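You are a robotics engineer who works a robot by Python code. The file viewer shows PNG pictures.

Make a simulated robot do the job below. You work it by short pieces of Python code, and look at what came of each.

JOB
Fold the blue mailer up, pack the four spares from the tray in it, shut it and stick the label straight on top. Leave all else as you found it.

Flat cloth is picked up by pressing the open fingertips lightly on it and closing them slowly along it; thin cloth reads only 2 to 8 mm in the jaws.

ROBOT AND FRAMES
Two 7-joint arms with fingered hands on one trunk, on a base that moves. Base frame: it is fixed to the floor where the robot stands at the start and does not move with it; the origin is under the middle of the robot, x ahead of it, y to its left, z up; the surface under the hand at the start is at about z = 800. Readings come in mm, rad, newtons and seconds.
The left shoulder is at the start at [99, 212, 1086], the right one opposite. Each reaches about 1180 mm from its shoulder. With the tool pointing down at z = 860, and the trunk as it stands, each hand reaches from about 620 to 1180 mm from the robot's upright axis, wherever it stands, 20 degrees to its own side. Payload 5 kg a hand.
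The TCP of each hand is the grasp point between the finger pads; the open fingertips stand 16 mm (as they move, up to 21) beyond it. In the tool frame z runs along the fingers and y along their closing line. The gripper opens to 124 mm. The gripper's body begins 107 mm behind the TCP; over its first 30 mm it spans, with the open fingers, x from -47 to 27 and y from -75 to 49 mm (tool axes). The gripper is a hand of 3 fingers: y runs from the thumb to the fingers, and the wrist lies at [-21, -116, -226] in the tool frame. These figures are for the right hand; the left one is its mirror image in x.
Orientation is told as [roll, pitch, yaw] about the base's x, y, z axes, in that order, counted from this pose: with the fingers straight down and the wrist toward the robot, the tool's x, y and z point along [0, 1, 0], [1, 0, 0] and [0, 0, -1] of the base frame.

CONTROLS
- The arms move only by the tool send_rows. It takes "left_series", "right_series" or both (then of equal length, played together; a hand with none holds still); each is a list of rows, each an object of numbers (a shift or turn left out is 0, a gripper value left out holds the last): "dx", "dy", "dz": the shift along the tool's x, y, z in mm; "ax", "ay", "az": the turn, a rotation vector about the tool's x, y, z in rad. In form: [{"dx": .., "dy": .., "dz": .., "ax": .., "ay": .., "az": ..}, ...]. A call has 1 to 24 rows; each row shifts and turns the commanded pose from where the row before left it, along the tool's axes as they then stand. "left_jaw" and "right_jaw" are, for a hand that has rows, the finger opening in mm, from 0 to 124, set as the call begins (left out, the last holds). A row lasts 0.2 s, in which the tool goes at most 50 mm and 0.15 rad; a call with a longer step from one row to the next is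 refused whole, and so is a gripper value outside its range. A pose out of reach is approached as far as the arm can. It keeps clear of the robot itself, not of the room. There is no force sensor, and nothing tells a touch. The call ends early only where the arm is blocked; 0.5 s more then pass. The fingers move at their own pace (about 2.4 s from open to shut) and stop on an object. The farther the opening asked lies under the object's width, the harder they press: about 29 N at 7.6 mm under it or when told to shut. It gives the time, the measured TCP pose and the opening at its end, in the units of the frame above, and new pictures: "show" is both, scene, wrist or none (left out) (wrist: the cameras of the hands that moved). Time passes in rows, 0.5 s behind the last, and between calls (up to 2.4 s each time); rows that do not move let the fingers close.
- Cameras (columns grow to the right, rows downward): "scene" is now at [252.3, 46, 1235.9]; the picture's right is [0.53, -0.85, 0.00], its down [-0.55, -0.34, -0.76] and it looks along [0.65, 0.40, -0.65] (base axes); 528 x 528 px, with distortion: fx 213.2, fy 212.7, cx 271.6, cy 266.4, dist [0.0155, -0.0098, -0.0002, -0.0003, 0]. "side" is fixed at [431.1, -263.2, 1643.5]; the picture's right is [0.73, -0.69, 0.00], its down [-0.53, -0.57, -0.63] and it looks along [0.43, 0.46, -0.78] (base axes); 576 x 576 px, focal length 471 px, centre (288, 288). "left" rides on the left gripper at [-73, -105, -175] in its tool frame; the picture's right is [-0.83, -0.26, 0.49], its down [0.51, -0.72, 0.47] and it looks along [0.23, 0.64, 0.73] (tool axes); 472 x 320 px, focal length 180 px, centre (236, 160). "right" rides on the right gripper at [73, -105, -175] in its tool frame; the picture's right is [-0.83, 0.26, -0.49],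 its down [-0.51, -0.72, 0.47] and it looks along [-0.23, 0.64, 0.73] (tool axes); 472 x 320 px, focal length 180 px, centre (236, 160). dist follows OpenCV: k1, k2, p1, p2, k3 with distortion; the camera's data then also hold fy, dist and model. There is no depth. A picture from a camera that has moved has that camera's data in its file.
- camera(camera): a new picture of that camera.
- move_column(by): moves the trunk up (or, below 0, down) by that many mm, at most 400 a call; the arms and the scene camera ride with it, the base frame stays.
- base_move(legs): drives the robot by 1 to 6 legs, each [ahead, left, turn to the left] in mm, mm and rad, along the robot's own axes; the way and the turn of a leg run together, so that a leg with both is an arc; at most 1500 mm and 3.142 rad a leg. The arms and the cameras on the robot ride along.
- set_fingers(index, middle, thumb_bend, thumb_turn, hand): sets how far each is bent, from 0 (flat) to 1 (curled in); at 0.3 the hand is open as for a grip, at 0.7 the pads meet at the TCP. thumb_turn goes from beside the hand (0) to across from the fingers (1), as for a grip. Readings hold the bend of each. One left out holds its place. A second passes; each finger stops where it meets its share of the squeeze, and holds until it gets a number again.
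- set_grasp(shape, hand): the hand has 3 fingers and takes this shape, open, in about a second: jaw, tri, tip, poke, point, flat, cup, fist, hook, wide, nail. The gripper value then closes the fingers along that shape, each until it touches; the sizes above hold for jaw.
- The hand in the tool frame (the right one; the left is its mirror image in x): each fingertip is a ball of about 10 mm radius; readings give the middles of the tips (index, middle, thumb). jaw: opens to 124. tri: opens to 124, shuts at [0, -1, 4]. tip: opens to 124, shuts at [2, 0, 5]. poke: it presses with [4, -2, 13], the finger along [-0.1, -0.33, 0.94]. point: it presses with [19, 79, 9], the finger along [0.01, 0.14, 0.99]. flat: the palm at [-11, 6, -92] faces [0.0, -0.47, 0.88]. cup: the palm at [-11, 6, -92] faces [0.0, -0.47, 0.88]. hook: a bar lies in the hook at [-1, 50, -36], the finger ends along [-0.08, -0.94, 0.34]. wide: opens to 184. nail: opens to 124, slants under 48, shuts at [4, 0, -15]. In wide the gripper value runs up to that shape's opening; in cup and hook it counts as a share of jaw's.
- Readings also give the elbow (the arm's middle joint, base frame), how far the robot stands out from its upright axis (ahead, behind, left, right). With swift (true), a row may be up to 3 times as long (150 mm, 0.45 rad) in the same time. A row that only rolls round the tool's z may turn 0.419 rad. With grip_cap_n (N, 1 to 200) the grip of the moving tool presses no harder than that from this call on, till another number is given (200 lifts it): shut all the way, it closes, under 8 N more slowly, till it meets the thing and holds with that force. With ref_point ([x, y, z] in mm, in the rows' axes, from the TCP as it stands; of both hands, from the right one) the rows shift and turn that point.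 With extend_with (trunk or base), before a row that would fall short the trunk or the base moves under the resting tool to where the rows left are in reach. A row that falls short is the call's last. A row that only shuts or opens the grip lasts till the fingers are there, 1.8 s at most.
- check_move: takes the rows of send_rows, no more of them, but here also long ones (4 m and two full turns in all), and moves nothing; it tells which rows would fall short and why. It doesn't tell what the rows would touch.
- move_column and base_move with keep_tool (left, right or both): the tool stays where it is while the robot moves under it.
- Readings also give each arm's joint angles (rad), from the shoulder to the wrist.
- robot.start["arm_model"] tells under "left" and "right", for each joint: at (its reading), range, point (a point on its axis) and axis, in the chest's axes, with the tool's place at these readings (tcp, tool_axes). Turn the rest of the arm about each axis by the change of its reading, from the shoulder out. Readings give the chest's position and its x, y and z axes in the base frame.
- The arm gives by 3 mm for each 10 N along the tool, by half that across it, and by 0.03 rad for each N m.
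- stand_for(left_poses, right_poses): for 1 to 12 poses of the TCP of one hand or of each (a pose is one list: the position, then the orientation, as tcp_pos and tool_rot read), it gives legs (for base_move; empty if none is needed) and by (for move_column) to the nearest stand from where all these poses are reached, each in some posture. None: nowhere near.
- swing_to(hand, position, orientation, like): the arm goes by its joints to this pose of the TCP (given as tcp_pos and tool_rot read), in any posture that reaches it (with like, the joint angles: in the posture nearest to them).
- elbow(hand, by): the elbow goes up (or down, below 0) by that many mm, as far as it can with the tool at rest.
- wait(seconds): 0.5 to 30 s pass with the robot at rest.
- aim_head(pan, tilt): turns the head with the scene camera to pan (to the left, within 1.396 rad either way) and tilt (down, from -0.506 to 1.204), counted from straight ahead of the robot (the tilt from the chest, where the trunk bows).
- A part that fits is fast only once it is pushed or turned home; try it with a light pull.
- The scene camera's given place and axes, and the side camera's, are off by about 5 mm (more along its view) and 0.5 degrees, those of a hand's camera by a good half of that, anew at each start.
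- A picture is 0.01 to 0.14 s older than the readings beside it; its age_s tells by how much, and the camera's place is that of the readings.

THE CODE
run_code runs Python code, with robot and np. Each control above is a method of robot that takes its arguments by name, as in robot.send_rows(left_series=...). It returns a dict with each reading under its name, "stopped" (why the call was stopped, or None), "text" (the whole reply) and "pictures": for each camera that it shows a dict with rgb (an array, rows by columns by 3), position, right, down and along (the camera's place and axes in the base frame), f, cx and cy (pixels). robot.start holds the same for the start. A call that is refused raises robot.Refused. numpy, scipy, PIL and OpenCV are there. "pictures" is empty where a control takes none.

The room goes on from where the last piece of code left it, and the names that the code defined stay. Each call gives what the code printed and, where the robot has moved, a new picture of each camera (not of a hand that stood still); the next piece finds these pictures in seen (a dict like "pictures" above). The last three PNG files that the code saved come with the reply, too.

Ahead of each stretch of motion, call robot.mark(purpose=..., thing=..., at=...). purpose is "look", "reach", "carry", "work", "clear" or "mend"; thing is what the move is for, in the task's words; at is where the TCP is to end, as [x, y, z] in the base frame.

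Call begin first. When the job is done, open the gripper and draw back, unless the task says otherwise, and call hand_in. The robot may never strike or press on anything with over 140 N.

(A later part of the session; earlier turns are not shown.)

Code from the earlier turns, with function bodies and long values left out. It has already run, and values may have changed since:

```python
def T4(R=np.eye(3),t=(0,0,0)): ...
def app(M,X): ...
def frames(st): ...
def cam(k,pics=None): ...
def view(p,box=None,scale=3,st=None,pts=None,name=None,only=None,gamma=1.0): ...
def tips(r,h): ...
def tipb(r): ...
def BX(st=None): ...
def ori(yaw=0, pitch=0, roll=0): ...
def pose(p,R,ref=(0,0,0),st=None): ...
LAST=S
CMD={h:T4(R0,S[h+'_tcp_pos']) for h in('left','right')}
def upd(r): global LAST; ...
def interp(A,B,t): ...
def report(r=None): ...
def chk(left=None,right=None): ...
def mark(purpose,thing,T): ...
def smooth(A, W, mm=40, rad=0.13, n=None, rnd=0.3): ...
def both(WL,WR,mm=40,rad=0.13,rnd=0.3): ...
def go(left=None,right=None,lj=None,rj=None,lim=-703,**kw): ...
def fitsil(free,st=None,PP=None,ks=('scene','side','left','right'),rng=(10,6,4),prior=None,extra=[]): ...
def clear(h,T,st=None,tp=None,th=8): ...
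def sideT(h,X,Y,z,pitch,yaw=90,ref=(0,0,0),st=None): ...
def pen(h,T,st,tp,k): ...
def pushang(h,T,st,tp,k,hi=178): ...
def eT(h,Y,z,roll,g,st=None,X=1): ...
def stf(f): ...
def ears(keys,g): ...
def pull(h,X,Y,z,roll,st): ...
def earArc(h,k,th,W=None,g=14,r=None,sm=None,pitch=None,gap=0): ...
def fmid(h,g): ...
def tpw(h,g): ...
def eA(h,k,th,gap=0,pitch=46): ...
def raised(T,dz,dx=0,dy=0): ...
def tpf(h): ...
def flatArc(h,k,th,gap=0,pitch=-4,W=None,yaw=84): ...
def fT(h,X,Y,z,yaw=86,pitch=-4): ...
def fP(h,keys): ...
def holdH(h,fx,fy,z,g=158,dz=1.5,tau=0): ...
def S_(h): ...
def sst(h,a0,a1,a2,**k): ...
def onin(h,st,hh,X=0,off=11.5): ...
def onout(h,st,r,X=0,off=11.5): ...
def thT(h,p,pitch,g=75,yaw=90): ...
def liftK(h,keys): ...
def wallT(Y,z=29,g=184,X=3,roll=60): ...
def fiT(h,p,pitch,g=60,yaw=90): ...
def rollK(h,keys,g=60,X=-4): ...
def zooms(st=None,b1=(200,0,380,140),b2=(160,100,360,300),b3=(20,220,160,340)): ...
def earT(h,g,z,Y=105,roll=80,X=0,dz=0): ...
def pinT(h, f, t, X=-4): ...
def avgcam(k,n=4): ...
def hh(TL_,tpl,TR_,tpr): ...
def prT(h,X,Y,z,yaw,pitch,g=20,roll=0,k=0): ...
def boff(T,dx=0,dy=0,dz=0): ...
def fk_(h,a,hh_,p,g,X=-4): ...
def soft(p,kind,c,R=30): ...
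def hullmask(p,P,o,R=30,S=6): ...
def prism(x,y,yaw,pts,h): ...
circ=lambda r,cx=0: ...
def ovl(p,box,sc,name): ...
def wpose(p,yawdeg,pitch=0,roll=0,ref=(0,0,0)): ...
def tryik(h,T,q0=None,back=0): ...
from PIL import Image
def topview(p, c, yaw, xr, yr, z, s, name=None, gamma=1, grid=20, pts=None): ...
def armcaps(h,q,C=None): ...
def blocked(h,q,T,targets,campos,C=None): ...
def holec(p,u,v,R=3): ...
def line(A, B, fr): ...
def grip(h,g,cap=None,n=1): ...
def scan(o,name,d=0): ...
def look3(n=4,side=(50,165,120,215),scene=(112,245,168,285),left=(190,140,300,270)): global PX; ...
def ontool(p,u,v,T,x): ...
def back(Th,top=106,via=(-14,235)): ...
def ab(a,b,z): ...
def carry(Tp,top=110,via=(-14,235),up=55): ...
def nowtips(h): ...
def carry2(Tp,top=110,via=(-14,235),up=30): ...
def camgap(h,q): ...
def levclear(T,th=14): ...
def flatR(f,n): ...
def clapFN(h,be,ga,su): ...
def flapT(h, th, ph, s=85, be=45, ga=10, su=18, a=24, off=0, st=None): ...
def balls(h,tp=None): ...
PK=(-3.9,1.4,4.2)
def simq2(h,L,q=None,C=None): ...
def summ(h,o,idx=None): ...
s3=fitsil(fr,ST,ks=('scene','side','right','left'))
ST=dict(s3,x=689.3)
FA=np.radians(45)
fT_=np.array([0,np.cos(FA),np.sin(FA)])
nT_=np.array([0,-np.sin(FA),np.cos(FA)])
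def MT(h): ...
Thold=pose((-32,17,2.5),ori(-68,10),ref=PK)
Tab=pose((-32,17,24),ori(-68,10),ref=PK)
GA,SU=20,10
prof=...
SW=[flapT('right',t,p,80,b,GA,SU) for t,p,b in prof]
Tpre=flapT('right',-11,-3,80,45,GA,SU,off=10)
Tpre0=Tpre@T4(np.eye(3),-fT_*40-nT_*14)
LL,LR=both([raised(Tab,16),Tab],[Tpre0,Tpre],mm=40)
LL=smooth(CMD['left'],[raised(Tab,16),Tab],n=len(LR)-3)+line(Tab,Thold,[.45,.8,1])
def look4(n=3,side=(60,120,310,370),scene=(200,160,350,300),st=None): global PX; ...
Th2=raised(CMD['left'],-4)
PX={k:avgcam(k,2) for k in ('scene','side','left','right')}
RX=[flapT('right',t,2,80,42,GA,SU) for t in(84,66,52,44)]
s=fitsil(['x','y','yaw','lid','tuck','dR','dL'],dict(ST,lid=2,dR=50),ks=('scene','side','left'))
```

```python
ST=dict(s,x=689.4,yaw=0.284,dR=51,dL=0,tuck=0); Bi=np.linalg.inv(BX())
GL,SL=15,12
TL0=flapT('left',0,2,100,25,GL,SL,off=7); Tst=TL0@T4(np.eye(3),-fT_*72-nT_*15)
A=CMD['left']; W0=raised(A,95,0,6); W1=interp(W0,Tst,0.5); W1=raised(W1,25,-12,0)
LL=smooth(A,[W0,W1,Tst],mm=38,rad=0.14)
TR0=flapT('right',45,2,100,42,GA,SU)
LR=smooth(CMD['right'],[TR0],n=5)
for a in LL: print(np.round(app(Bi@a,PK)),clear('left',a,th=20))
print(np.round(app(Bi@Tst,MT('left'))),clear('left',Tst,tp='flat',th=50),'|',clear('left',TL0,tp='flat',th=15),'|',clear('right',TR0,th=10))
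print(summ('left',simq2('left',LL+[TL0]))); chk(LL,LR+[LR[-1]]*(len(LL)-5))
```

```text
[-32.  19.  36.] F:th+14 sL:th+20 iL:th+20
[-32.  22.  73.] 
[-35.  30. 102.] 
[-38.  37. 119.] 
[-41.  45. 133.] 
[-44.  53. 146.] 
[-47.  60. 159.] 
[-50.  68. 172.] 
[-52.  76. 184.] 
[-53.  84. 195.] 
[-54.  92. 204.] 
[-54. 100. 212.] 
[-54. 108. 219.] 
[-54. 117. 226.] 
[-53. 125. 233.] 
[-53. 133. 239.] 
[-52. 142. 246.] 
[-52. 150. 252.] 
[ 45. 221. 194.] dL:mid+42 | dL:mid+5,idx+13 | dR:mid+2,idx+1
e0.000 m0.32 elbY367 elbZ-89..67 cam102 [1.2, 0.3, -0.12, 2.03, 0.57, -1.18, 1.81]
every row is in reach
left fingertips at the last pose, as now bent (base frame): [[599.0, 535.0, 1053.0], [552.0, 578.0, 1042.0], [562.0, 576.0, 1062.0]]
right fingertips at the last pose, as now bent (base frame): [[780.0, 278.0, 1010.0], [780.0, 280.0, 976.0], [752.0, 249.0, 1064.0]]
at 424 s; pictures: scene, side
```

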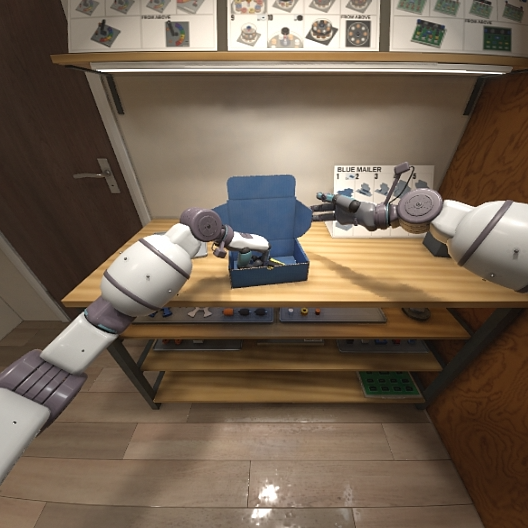

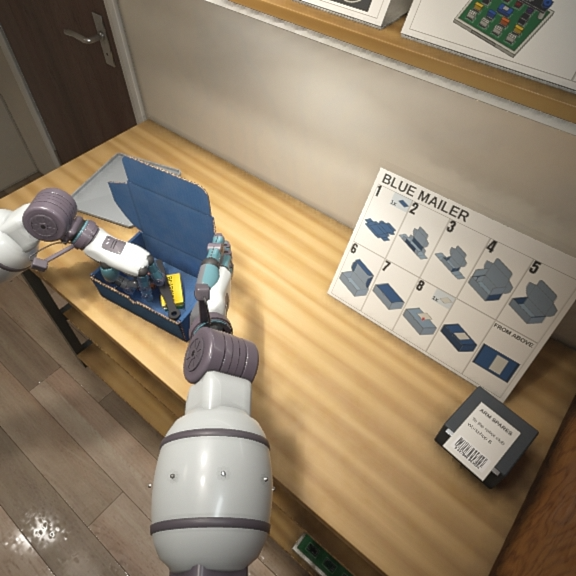

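```python
TR0=flapT('right',41,2,100,42,GA,SU)
LR=smooth(CMD['right'],[TR0],n=5)
mark('reach','left dust flap of the blue mailer',TL0)
r=go(LL,LR)
r=upd(robot.set_grasp(shape='flat',hand='left'))
r=go(line(CMD['left'],TL0,[.3,.6,.85,1])); report()
look4()
s=fitsil(['x','y','yaw','lid','tuck','dR','dL'],ST)
view(cam('scene',PX),(180,160,350,300),6,name='b.png',st=s,pts=tipb(LAST),gamma=0.8)
```

```text
right elbow y min/end -579 -579
right elbow now [-340. -582.  234.]
left tcp [  1.9 111.4 232.6] err [ 0.4  0.9 -1.2] [ 0.003 -0.001  0.   ] gap 0.0 q [1.2, 0.3, -0.11, 2.04, 0.57, -1.2, 1.8]
    tips(box) [[99.0, 177.9, 211.0], [103.0, 179.2, 177.5], [57.5, 193.5, 260.8]] tool [[-15.5, 115.8, -25.9], [14.8, 130.6, -24.2], [-50.7, 68.8, -57.6]] [0.01, 0.01, 0.7, 0.0]
right tcp [ -59.5 -110.6  232.5] err [ 0.2  0.4 -1.5] [-0.003 -0.005  0.004] gap 118.8 q [2.0, 1.01, -1.29, 1.74, 2.11, -0.55, 1.12]
    tips(box) [[56.2, -150.5, 209.0], [56.4, -148.1, 175.7], [20.3, -169.9, 262.9]] tool [[16.0, 119.8, -30.1], [-14.6, 131.5, -23.4], [51.0, 69.4, -58.3]] [0.0, 0.0, 0.7, 0.0]
x=697.4(0) y=407.8(0) yaw=0.284(0.003) lid=4.0(0) tuck=-1.9(1) dR=51.6(2) dL=3.9(1) | n 608 med 0.3
at 431 s; pictures: scene, right, left, side, a.png, c.png, b.png
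```

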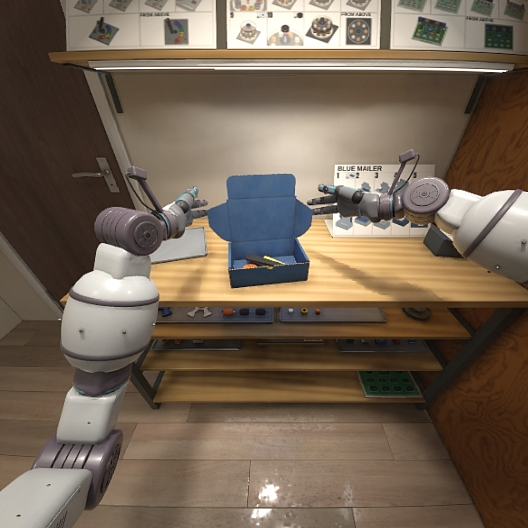

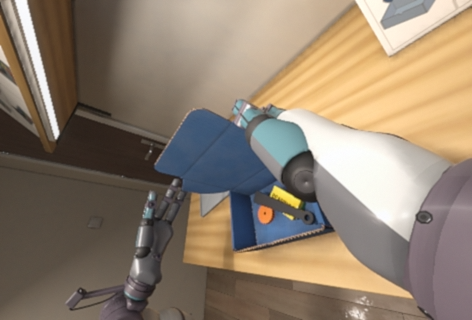

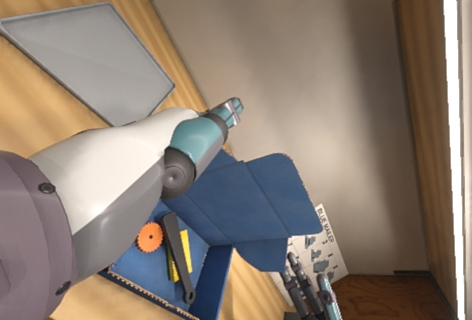

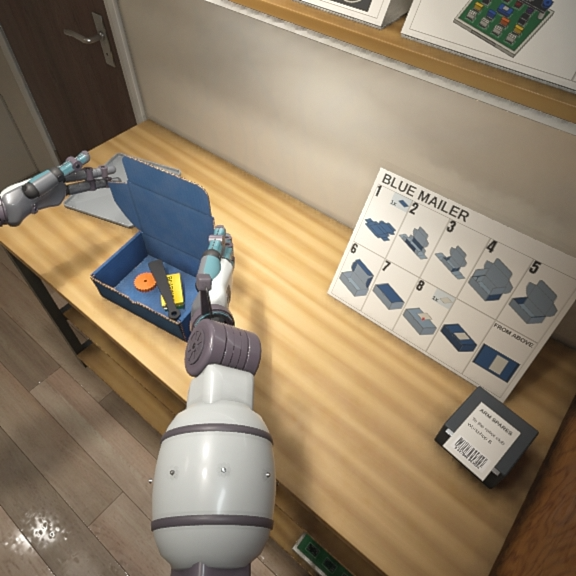

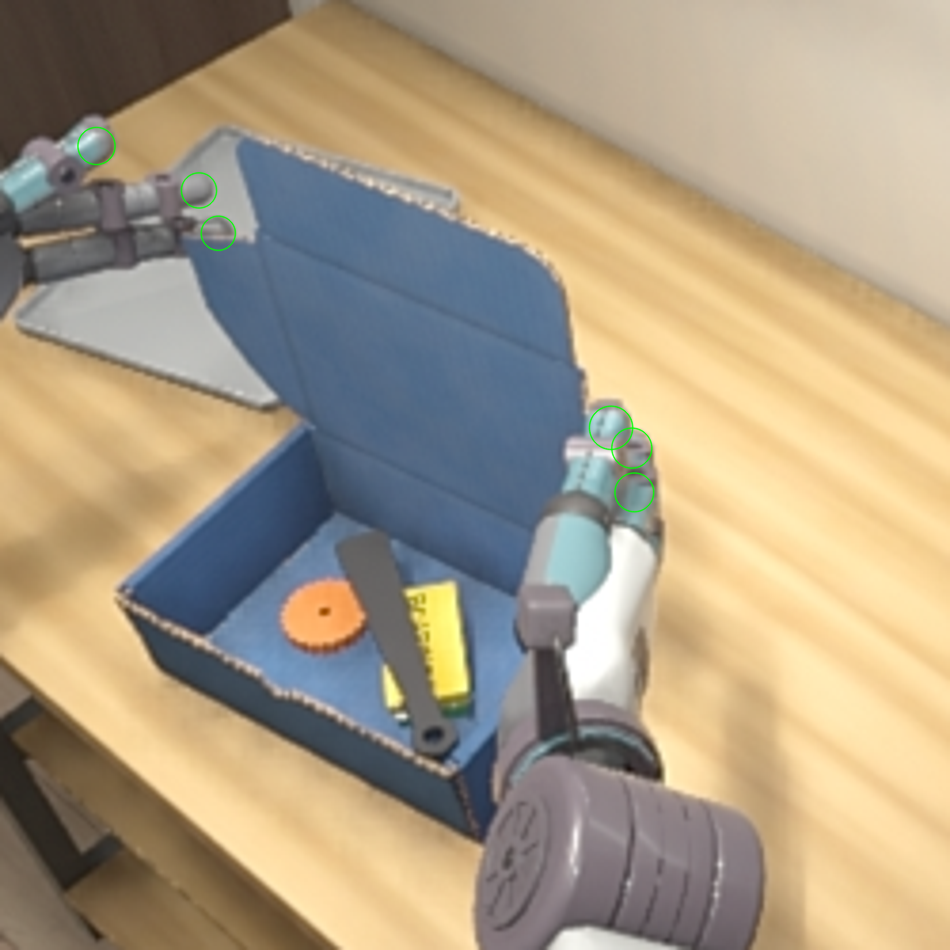

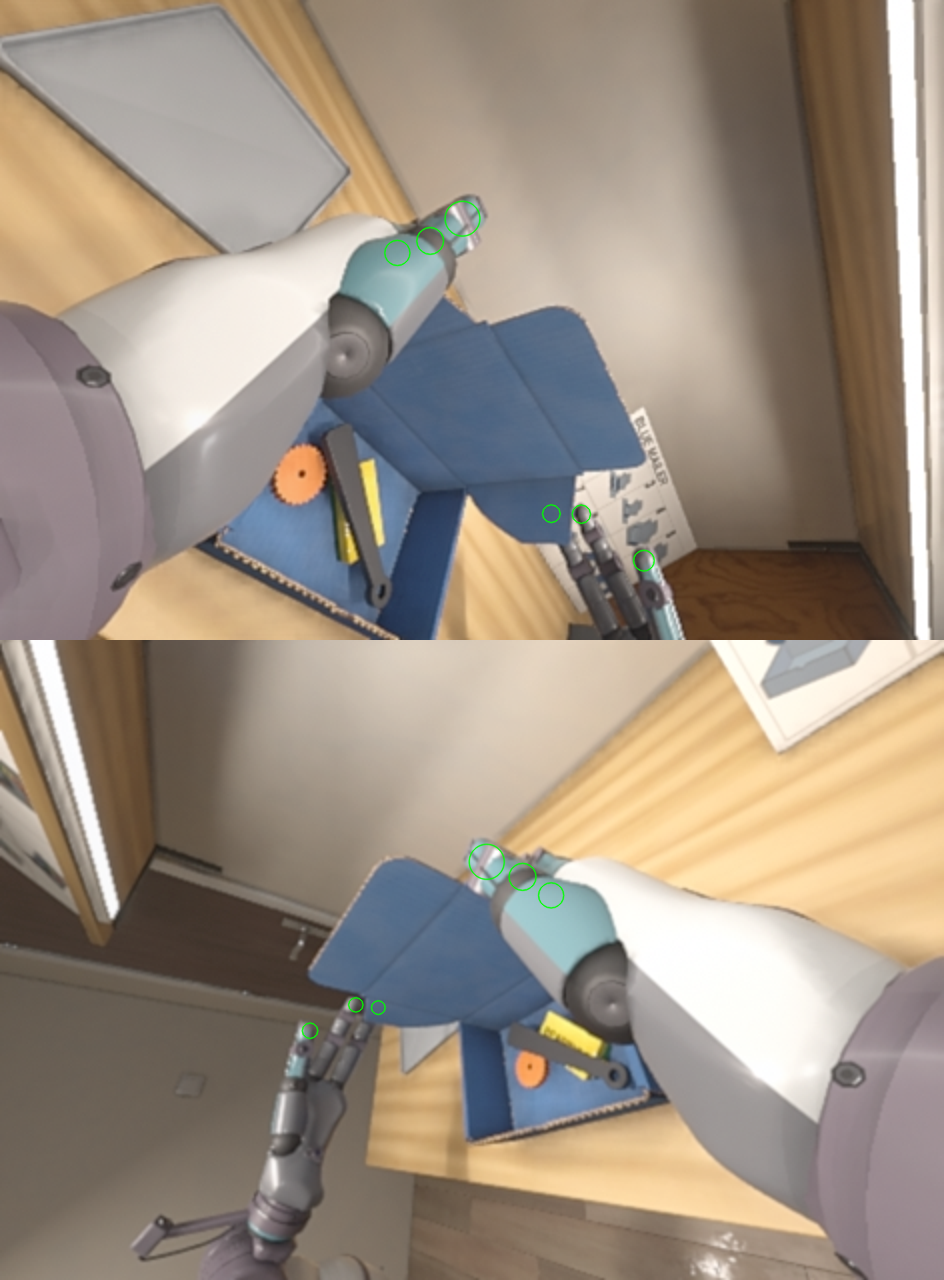

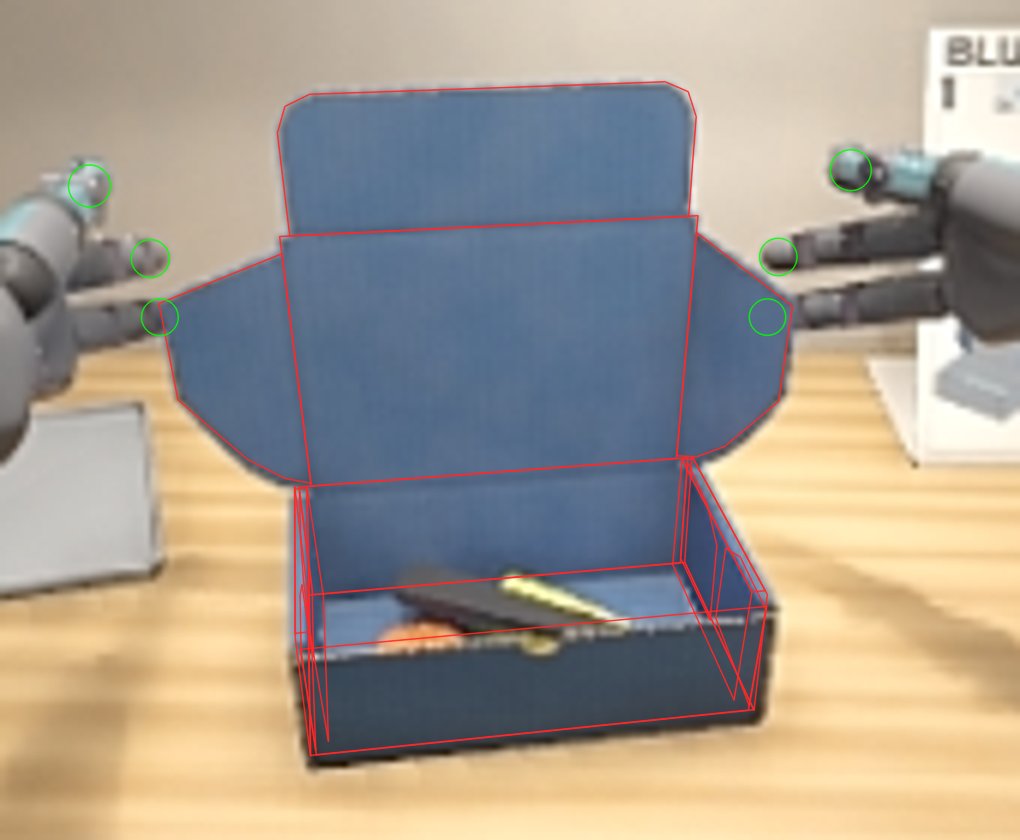

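```python
for ks in(('side',),('scene',),('side','scene'),('left',),('right',)):
    s=fitsil(['x','y','yaw','lid','tuck','dR','dL'],ST,ks=ks,prior={'lid':5,'tuck':4,'dR':5,'dL':4})
a=view(cam('side',PX),(75,140,165,230),9,st=ST,pts=tipb(LAST),gamma=0.8); b=view(cam('right',PX),(140,160,230,250),9,st=ST,pts=tipb(LAST),gamma=0.8)
Image.fromarray(np.hstack([a,b])).save('a.png')
view(cam('left',PX),(90,130,360,320),4.5,st=ST,pts=tipb(LAST),gamma=0.8,name='b.png')
```

```text
x=690.8(1) y=405.6(0) yaw=0.278(0.005) lid=2.1(0) tuck=-1.2(2) dR=52.9(5) dL=1.8(1) | n 128 med 0.18
x=695.5(1) y=407.0(1) yaw=0.288(0.006) lid=3.4(1) tuck=1.9(3) dR=50.8(2) dL=0.6(3) | n 193 med 0.26
x=691.3(1) y=405.8(0) yaw=0.281(0.004) lid=2.1(0) tuck=-0.7(1) dR=53.0(2) dL=1.6(1) | n 310 med 0.25
x=696.9(0) y=409.5(1) yaw=0.290(0.005) lid=3.8(1) tuck=-1.4(2) dR=56.1(5) dL=0.6(4) | n 129 med 0.14
x=698.8(1) y=408.1(1) yaw=0.293(0.007) lid=4.2(1) tuck=-2.6(4) dR=51.3(5) dL=2.1(2) | n 153 med 0.16
at 431 s; pictures: a.png, b.png
```

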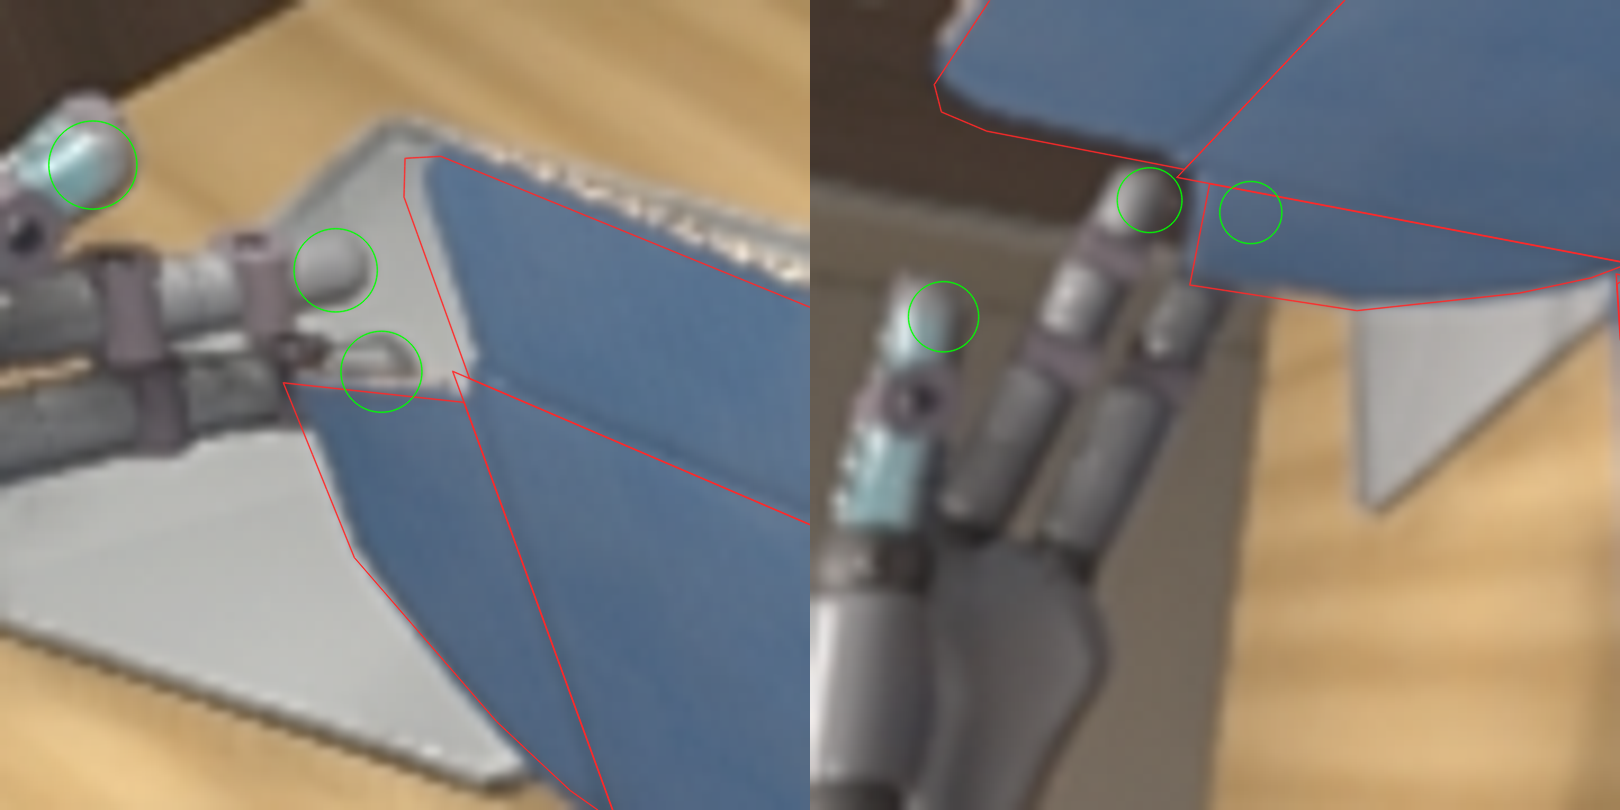

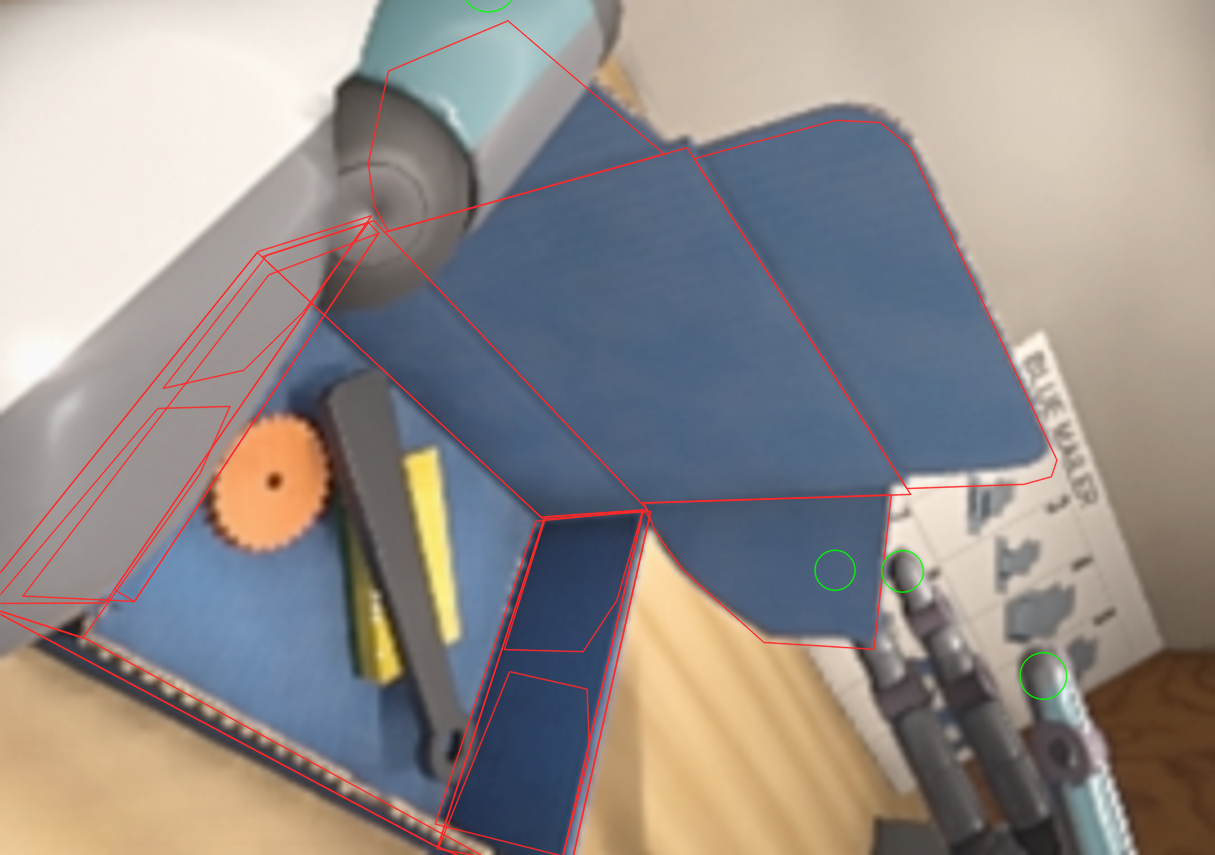

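```python
ST=dict(ST,x=694.5,y=407.3,yaw=0.287,lid=3,tuck=-1,dR=52,dL=1); Bi=np.linalg.inv(BX())
def bL(t): return 25+15*min(t,95)/95
thR=[52,64,76,87,96,102,103,103,103,102]; thL=[1,1,1,1,3,8,16,25,34,43]
LL=[flapT('left',t,3,100,bL(t),GL,SL) for t in thL]; LR=[flapT('right',t,3,100,42,GA,SU) for t in thR]
mark('work','dust flaps of the blue mailer',flapT('left',97,3,100,40,GL,SL))
r=go(LL,LR); report()
look4()
s=fitsil(['x','y','yaw','lid','tuck','dR','dL'],dict(ST,dR=100,dL=43),ks=('scene','left','right'))
view(cam('scene',PX),(180,160,350,300),6,name='b.png',st=s,pts=tipb(LAST),gamma=0.8)
```

```text
right elbow y min/end -584 -582
right elbow now [-342. -582.  250.]
left tcp [-55.4  99.6 232. ] err [0.3 2.5 0.3] [ 0.01  -0.005  0.015] gap 0.0 q [1.16, 0.33, -0.1, 2.13, 0.68, -1.22, 1.78]
    tips(box) [[46.8, 155.1, 211.6], [52.1, 155.4, 178.2], [8.3, 175.3, 260.9]] tool [[-15.5, 114.2, -25.6], [14.4, 129.7, -22.8], [-50.7, 68.8, -57.6]] [0.01, 0.01, 0.7, 0.0]
right tcp [-86.1 -74.1 232.7] err [-0.5 -1.8  0.4] [-0.007 -0.001 -0.01 ] gap 118.8 q [2.05, 1.02, -1.38, 1.84, 1.98, -0.46, 1.29]
    tips(box) [[28.7, -116.3, 208.5], [27.1, -114.4, 173.5], [-7.0, -134.5, 262.9]] tool [[15.6, 119.8, -30.6], [-17.2, 130.6, -24.2], [51.0, 69.4, -58.3]] [0.0, 0.0, 0.7, 0.0]
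x=692.8(0) y=392.9(0) yaw=0.351(0.004) lid=6.9(1) tuck=1.7(2) dR=117.8(2) dL=22.6(2) | n 504 med 0.45
at 434 s; pictures: scene, right, left, side, a.png, c.png, b.png
```

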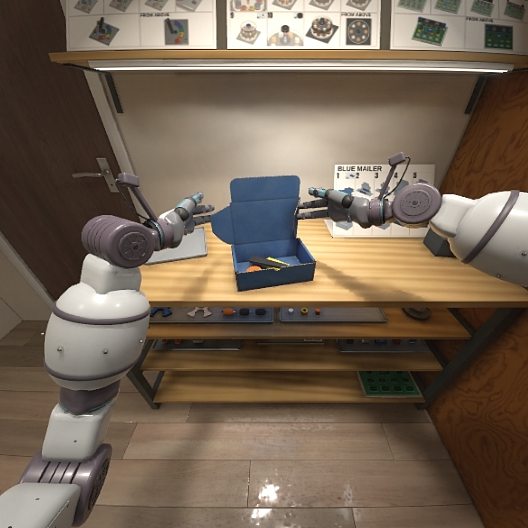

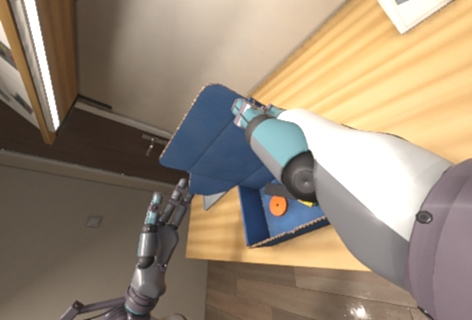

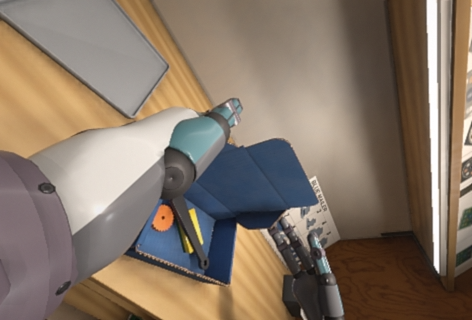

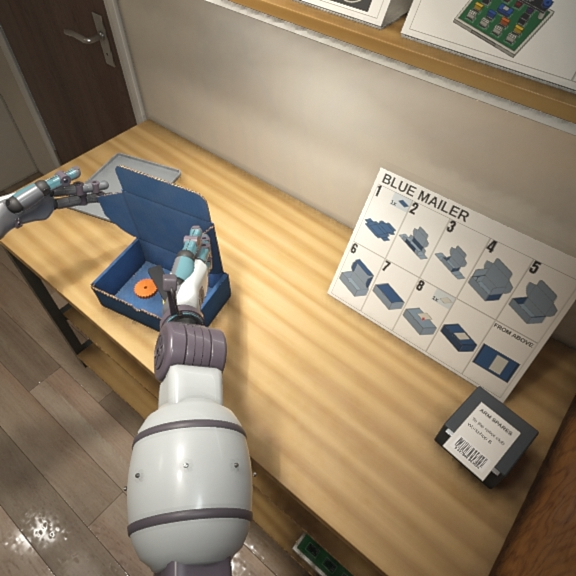

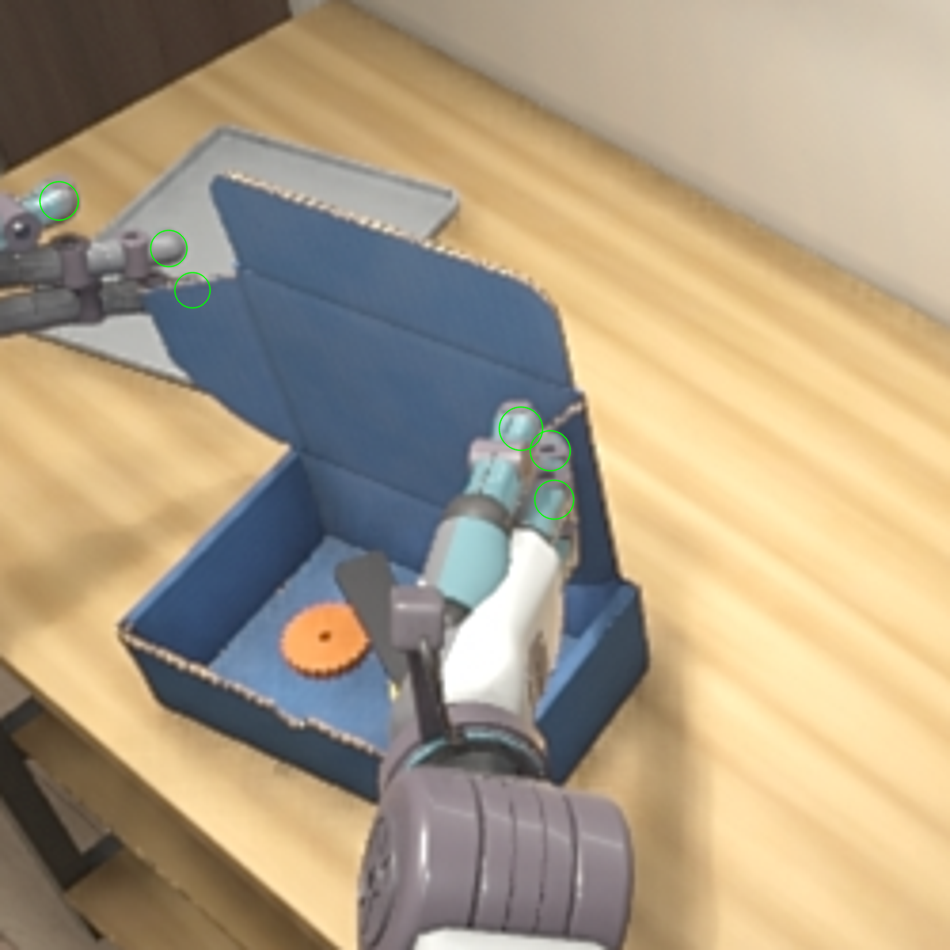

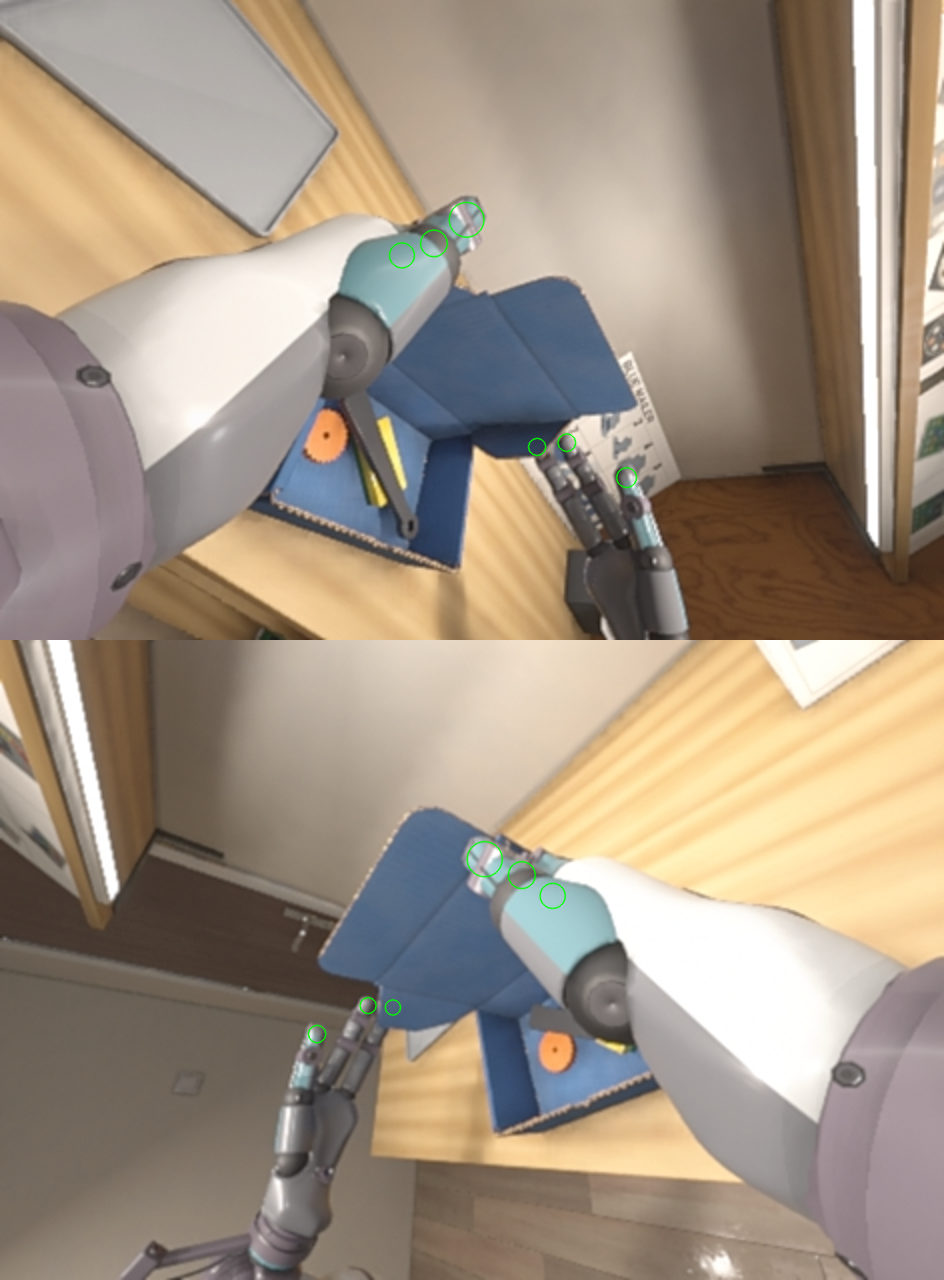

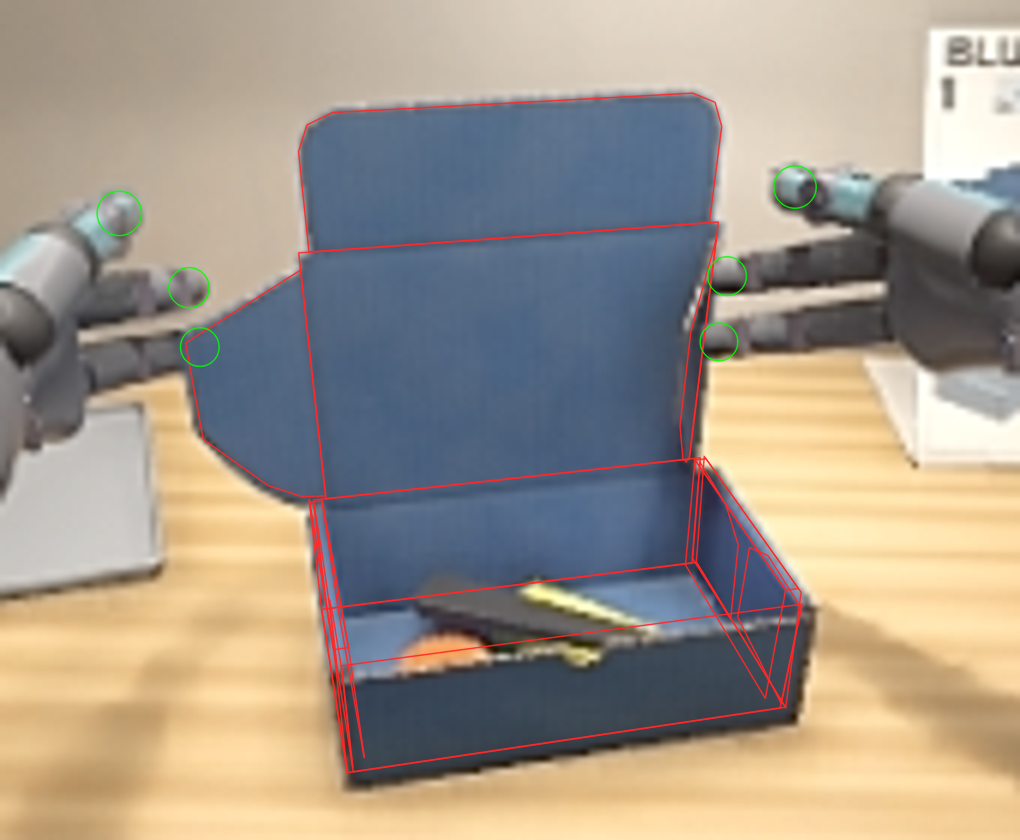

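```python
s1=fitsil(['x','y','yaw','B','lid','tuck','dR','dL'],dict(s,x=688,B=86,lid=10))
s2=fitsil(['x','y','yaw','z','pitch','roll','B','lid','tuck','dR','dL'],s1)
view(cam('scene',PX),(180,160,350,300),6,name='b.png',st=s1,pts=tipb(LAST),gamma=0.8)
view(cam('side',PX),(60,150,260,350),4.5,name='a.png',st=s1,pts=tipb(LAST),gamma=0.8)
view(cam('left',PX),(100,120,340,310),4.5,name='c.png',st=s1,pts=tipb(LAST),gamma=0.8)
for h,k in(('left','dL'),('right','dR')):
    P=app(np.linalg.inv(frames(s1)[k]),tips(LAST,h)); print(h,np.round(np.c_[P[:,0]-152.1,np.abs(P[:,1])-109.5,P[:,2]],1).tolist())
```

```text
x=692.0(0) y=393.2(0) yaw=0.345(0.003) B=102.6(1) lid=-10.6(2) tuck=2.3(1) dR=127.9(2) dL=12.0(1) | n 660 med 0.49
x=692.8(0) y=393.6(0) yaw=0.342(0.004) z=800.5(0) pitch=-0.017(0.007) roll=-0.003(0.003) B=101.4(1) lid=-9.9(2) tuck=2.0(1) dR=127.2(2) dL=12.9(1) | n 658 med 0.45
left [[135.7, 52.3, -18.9], [102.1, 51.4, -22.9], [186.3, 81.6, 11.1]]
right [[133.9, 23.4, -12.9], [98.9, 26.7, -13.0], [189.5, 40.9, -46.9]]
at 434 s; pictures: b.png, a.png, c.png
```

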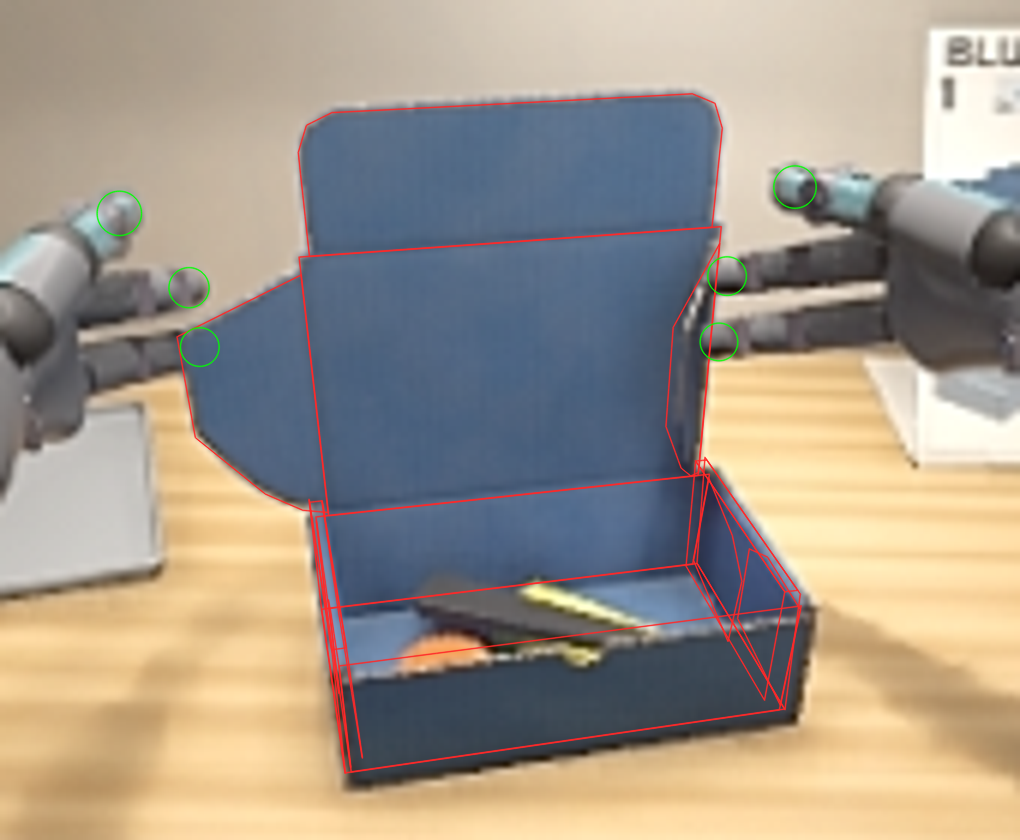

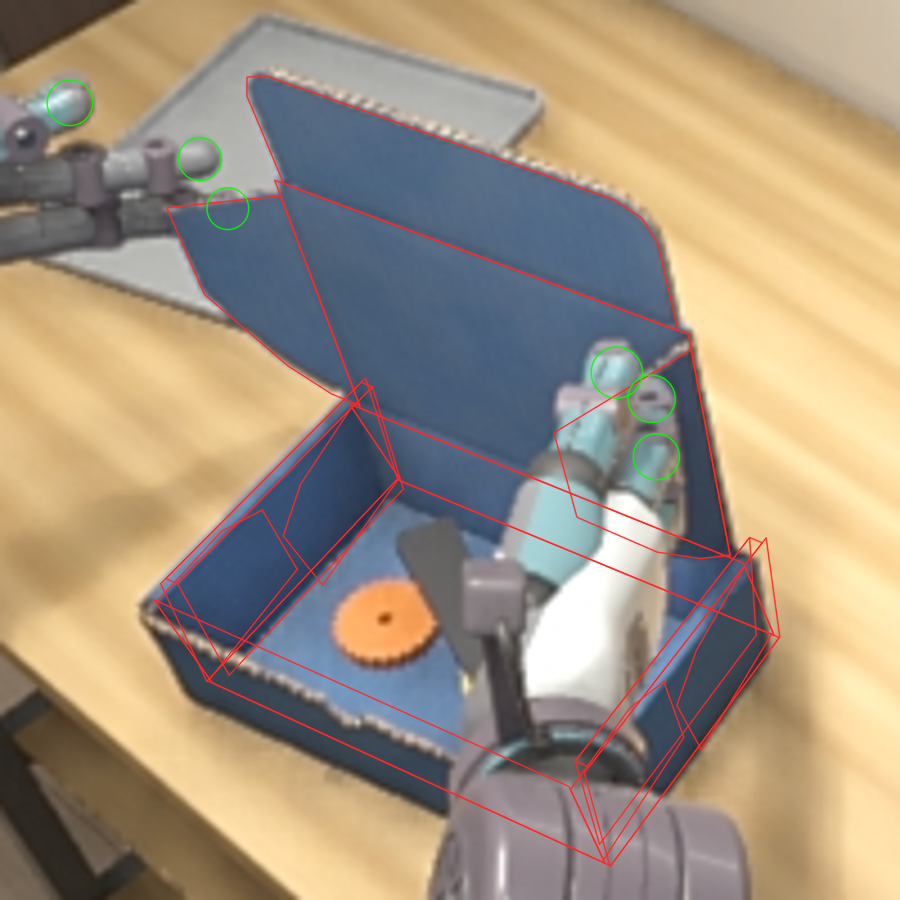

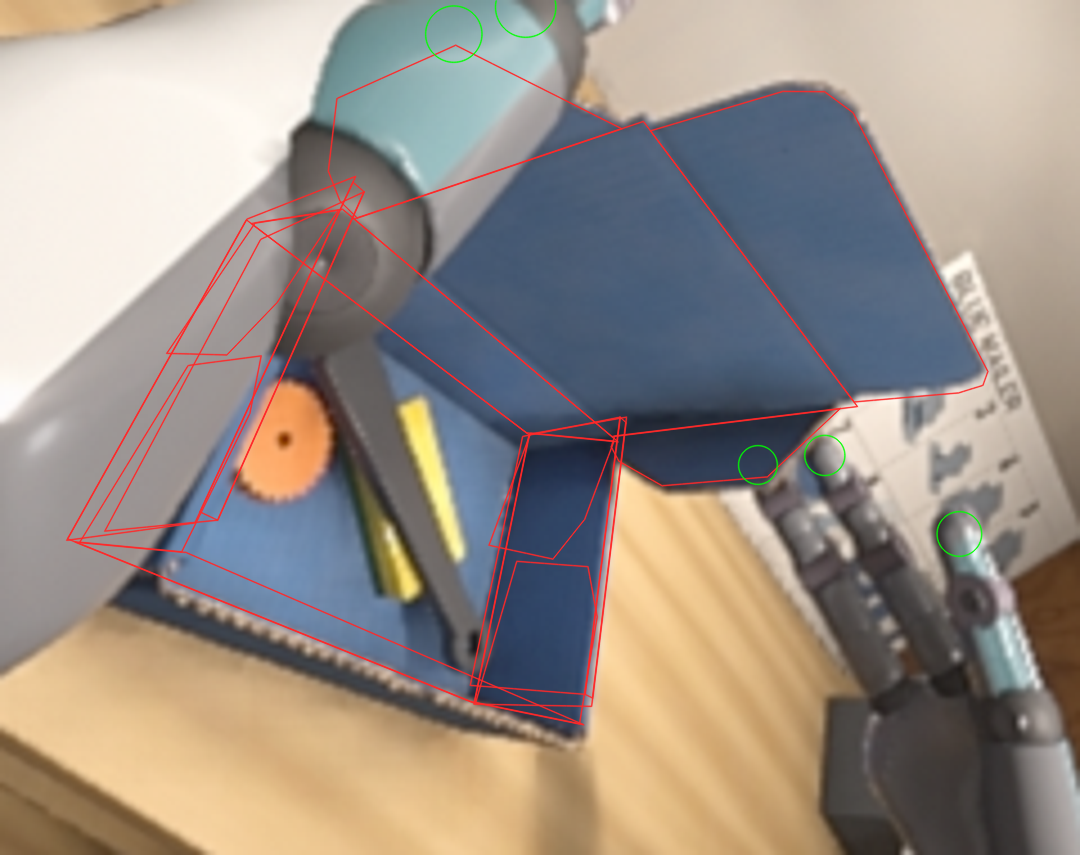

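```python
s0=dict(s1,x=678,y=389,B=90,lid=2,dR=120,dL=18)
s1=fitsil(['x','y','yaw','lid','tuck','dR','dL'],s0,rng=(6,4,3))
s2=fitsil(['x','y','yaw','z','pitch','roll','B','lid','tuck','dR','dL'],s1,rng=(4,3))
view(cam('scene',PX),(180,160,350,300),6,name='b.png',st=s1,pts=tipb(LAST),gamma=0.8)
view(cam('side',PX),(60,150,260,350),4.5,name='a.png',st=s1,pts=tipb(LAST),gamma=0.8)
view(cam('left',PX),(100,120,340,310),4.5,name='c.png',st=s1,pts=tipb(LAST),gamma=0.8)
def onflap(s):
    for h,k in(('left','dL'),('right','dR')):
        P=app(np.linalg.inv(frames(s)[k]),tips(LAST,h)); print(h,'s,r,off',np.round(np.c_[P[:,0]-152.1,np.abs(P[:,1])-109.5,P[:,2]],1).tolist())
onflap(s1)
```

```text
x=683.3(0) y=390.2(0) yaw=0.345(0.004) lid=4.7(0) tuck=1.2(1) dR=124.5(2) dL=17.3(1) | n 567 med 0.46
x=683.9(0) y=390.6(0) yaw=0.346(0.004) z=800.5(0) pitch=0.007(0.006) roll=-0.002(0.003) B=95.8(1) lid=-3.1(2) tuck=1.7(1) dR=126.9(2) dL=11.8(1) | n 582 med 0.29
left s,r,off [[134.0, 50.6, -22.5], [100.3, 49.8, -24.9], [186.2, 81.8, 2.4]]
right s,r,off [[133.7, 24.9, -12.2], [98.9, 29.6, -13.0], [190.9, 42.2, -43.6]]
at 434 s; pictures: b.png, a.png, c.png
```

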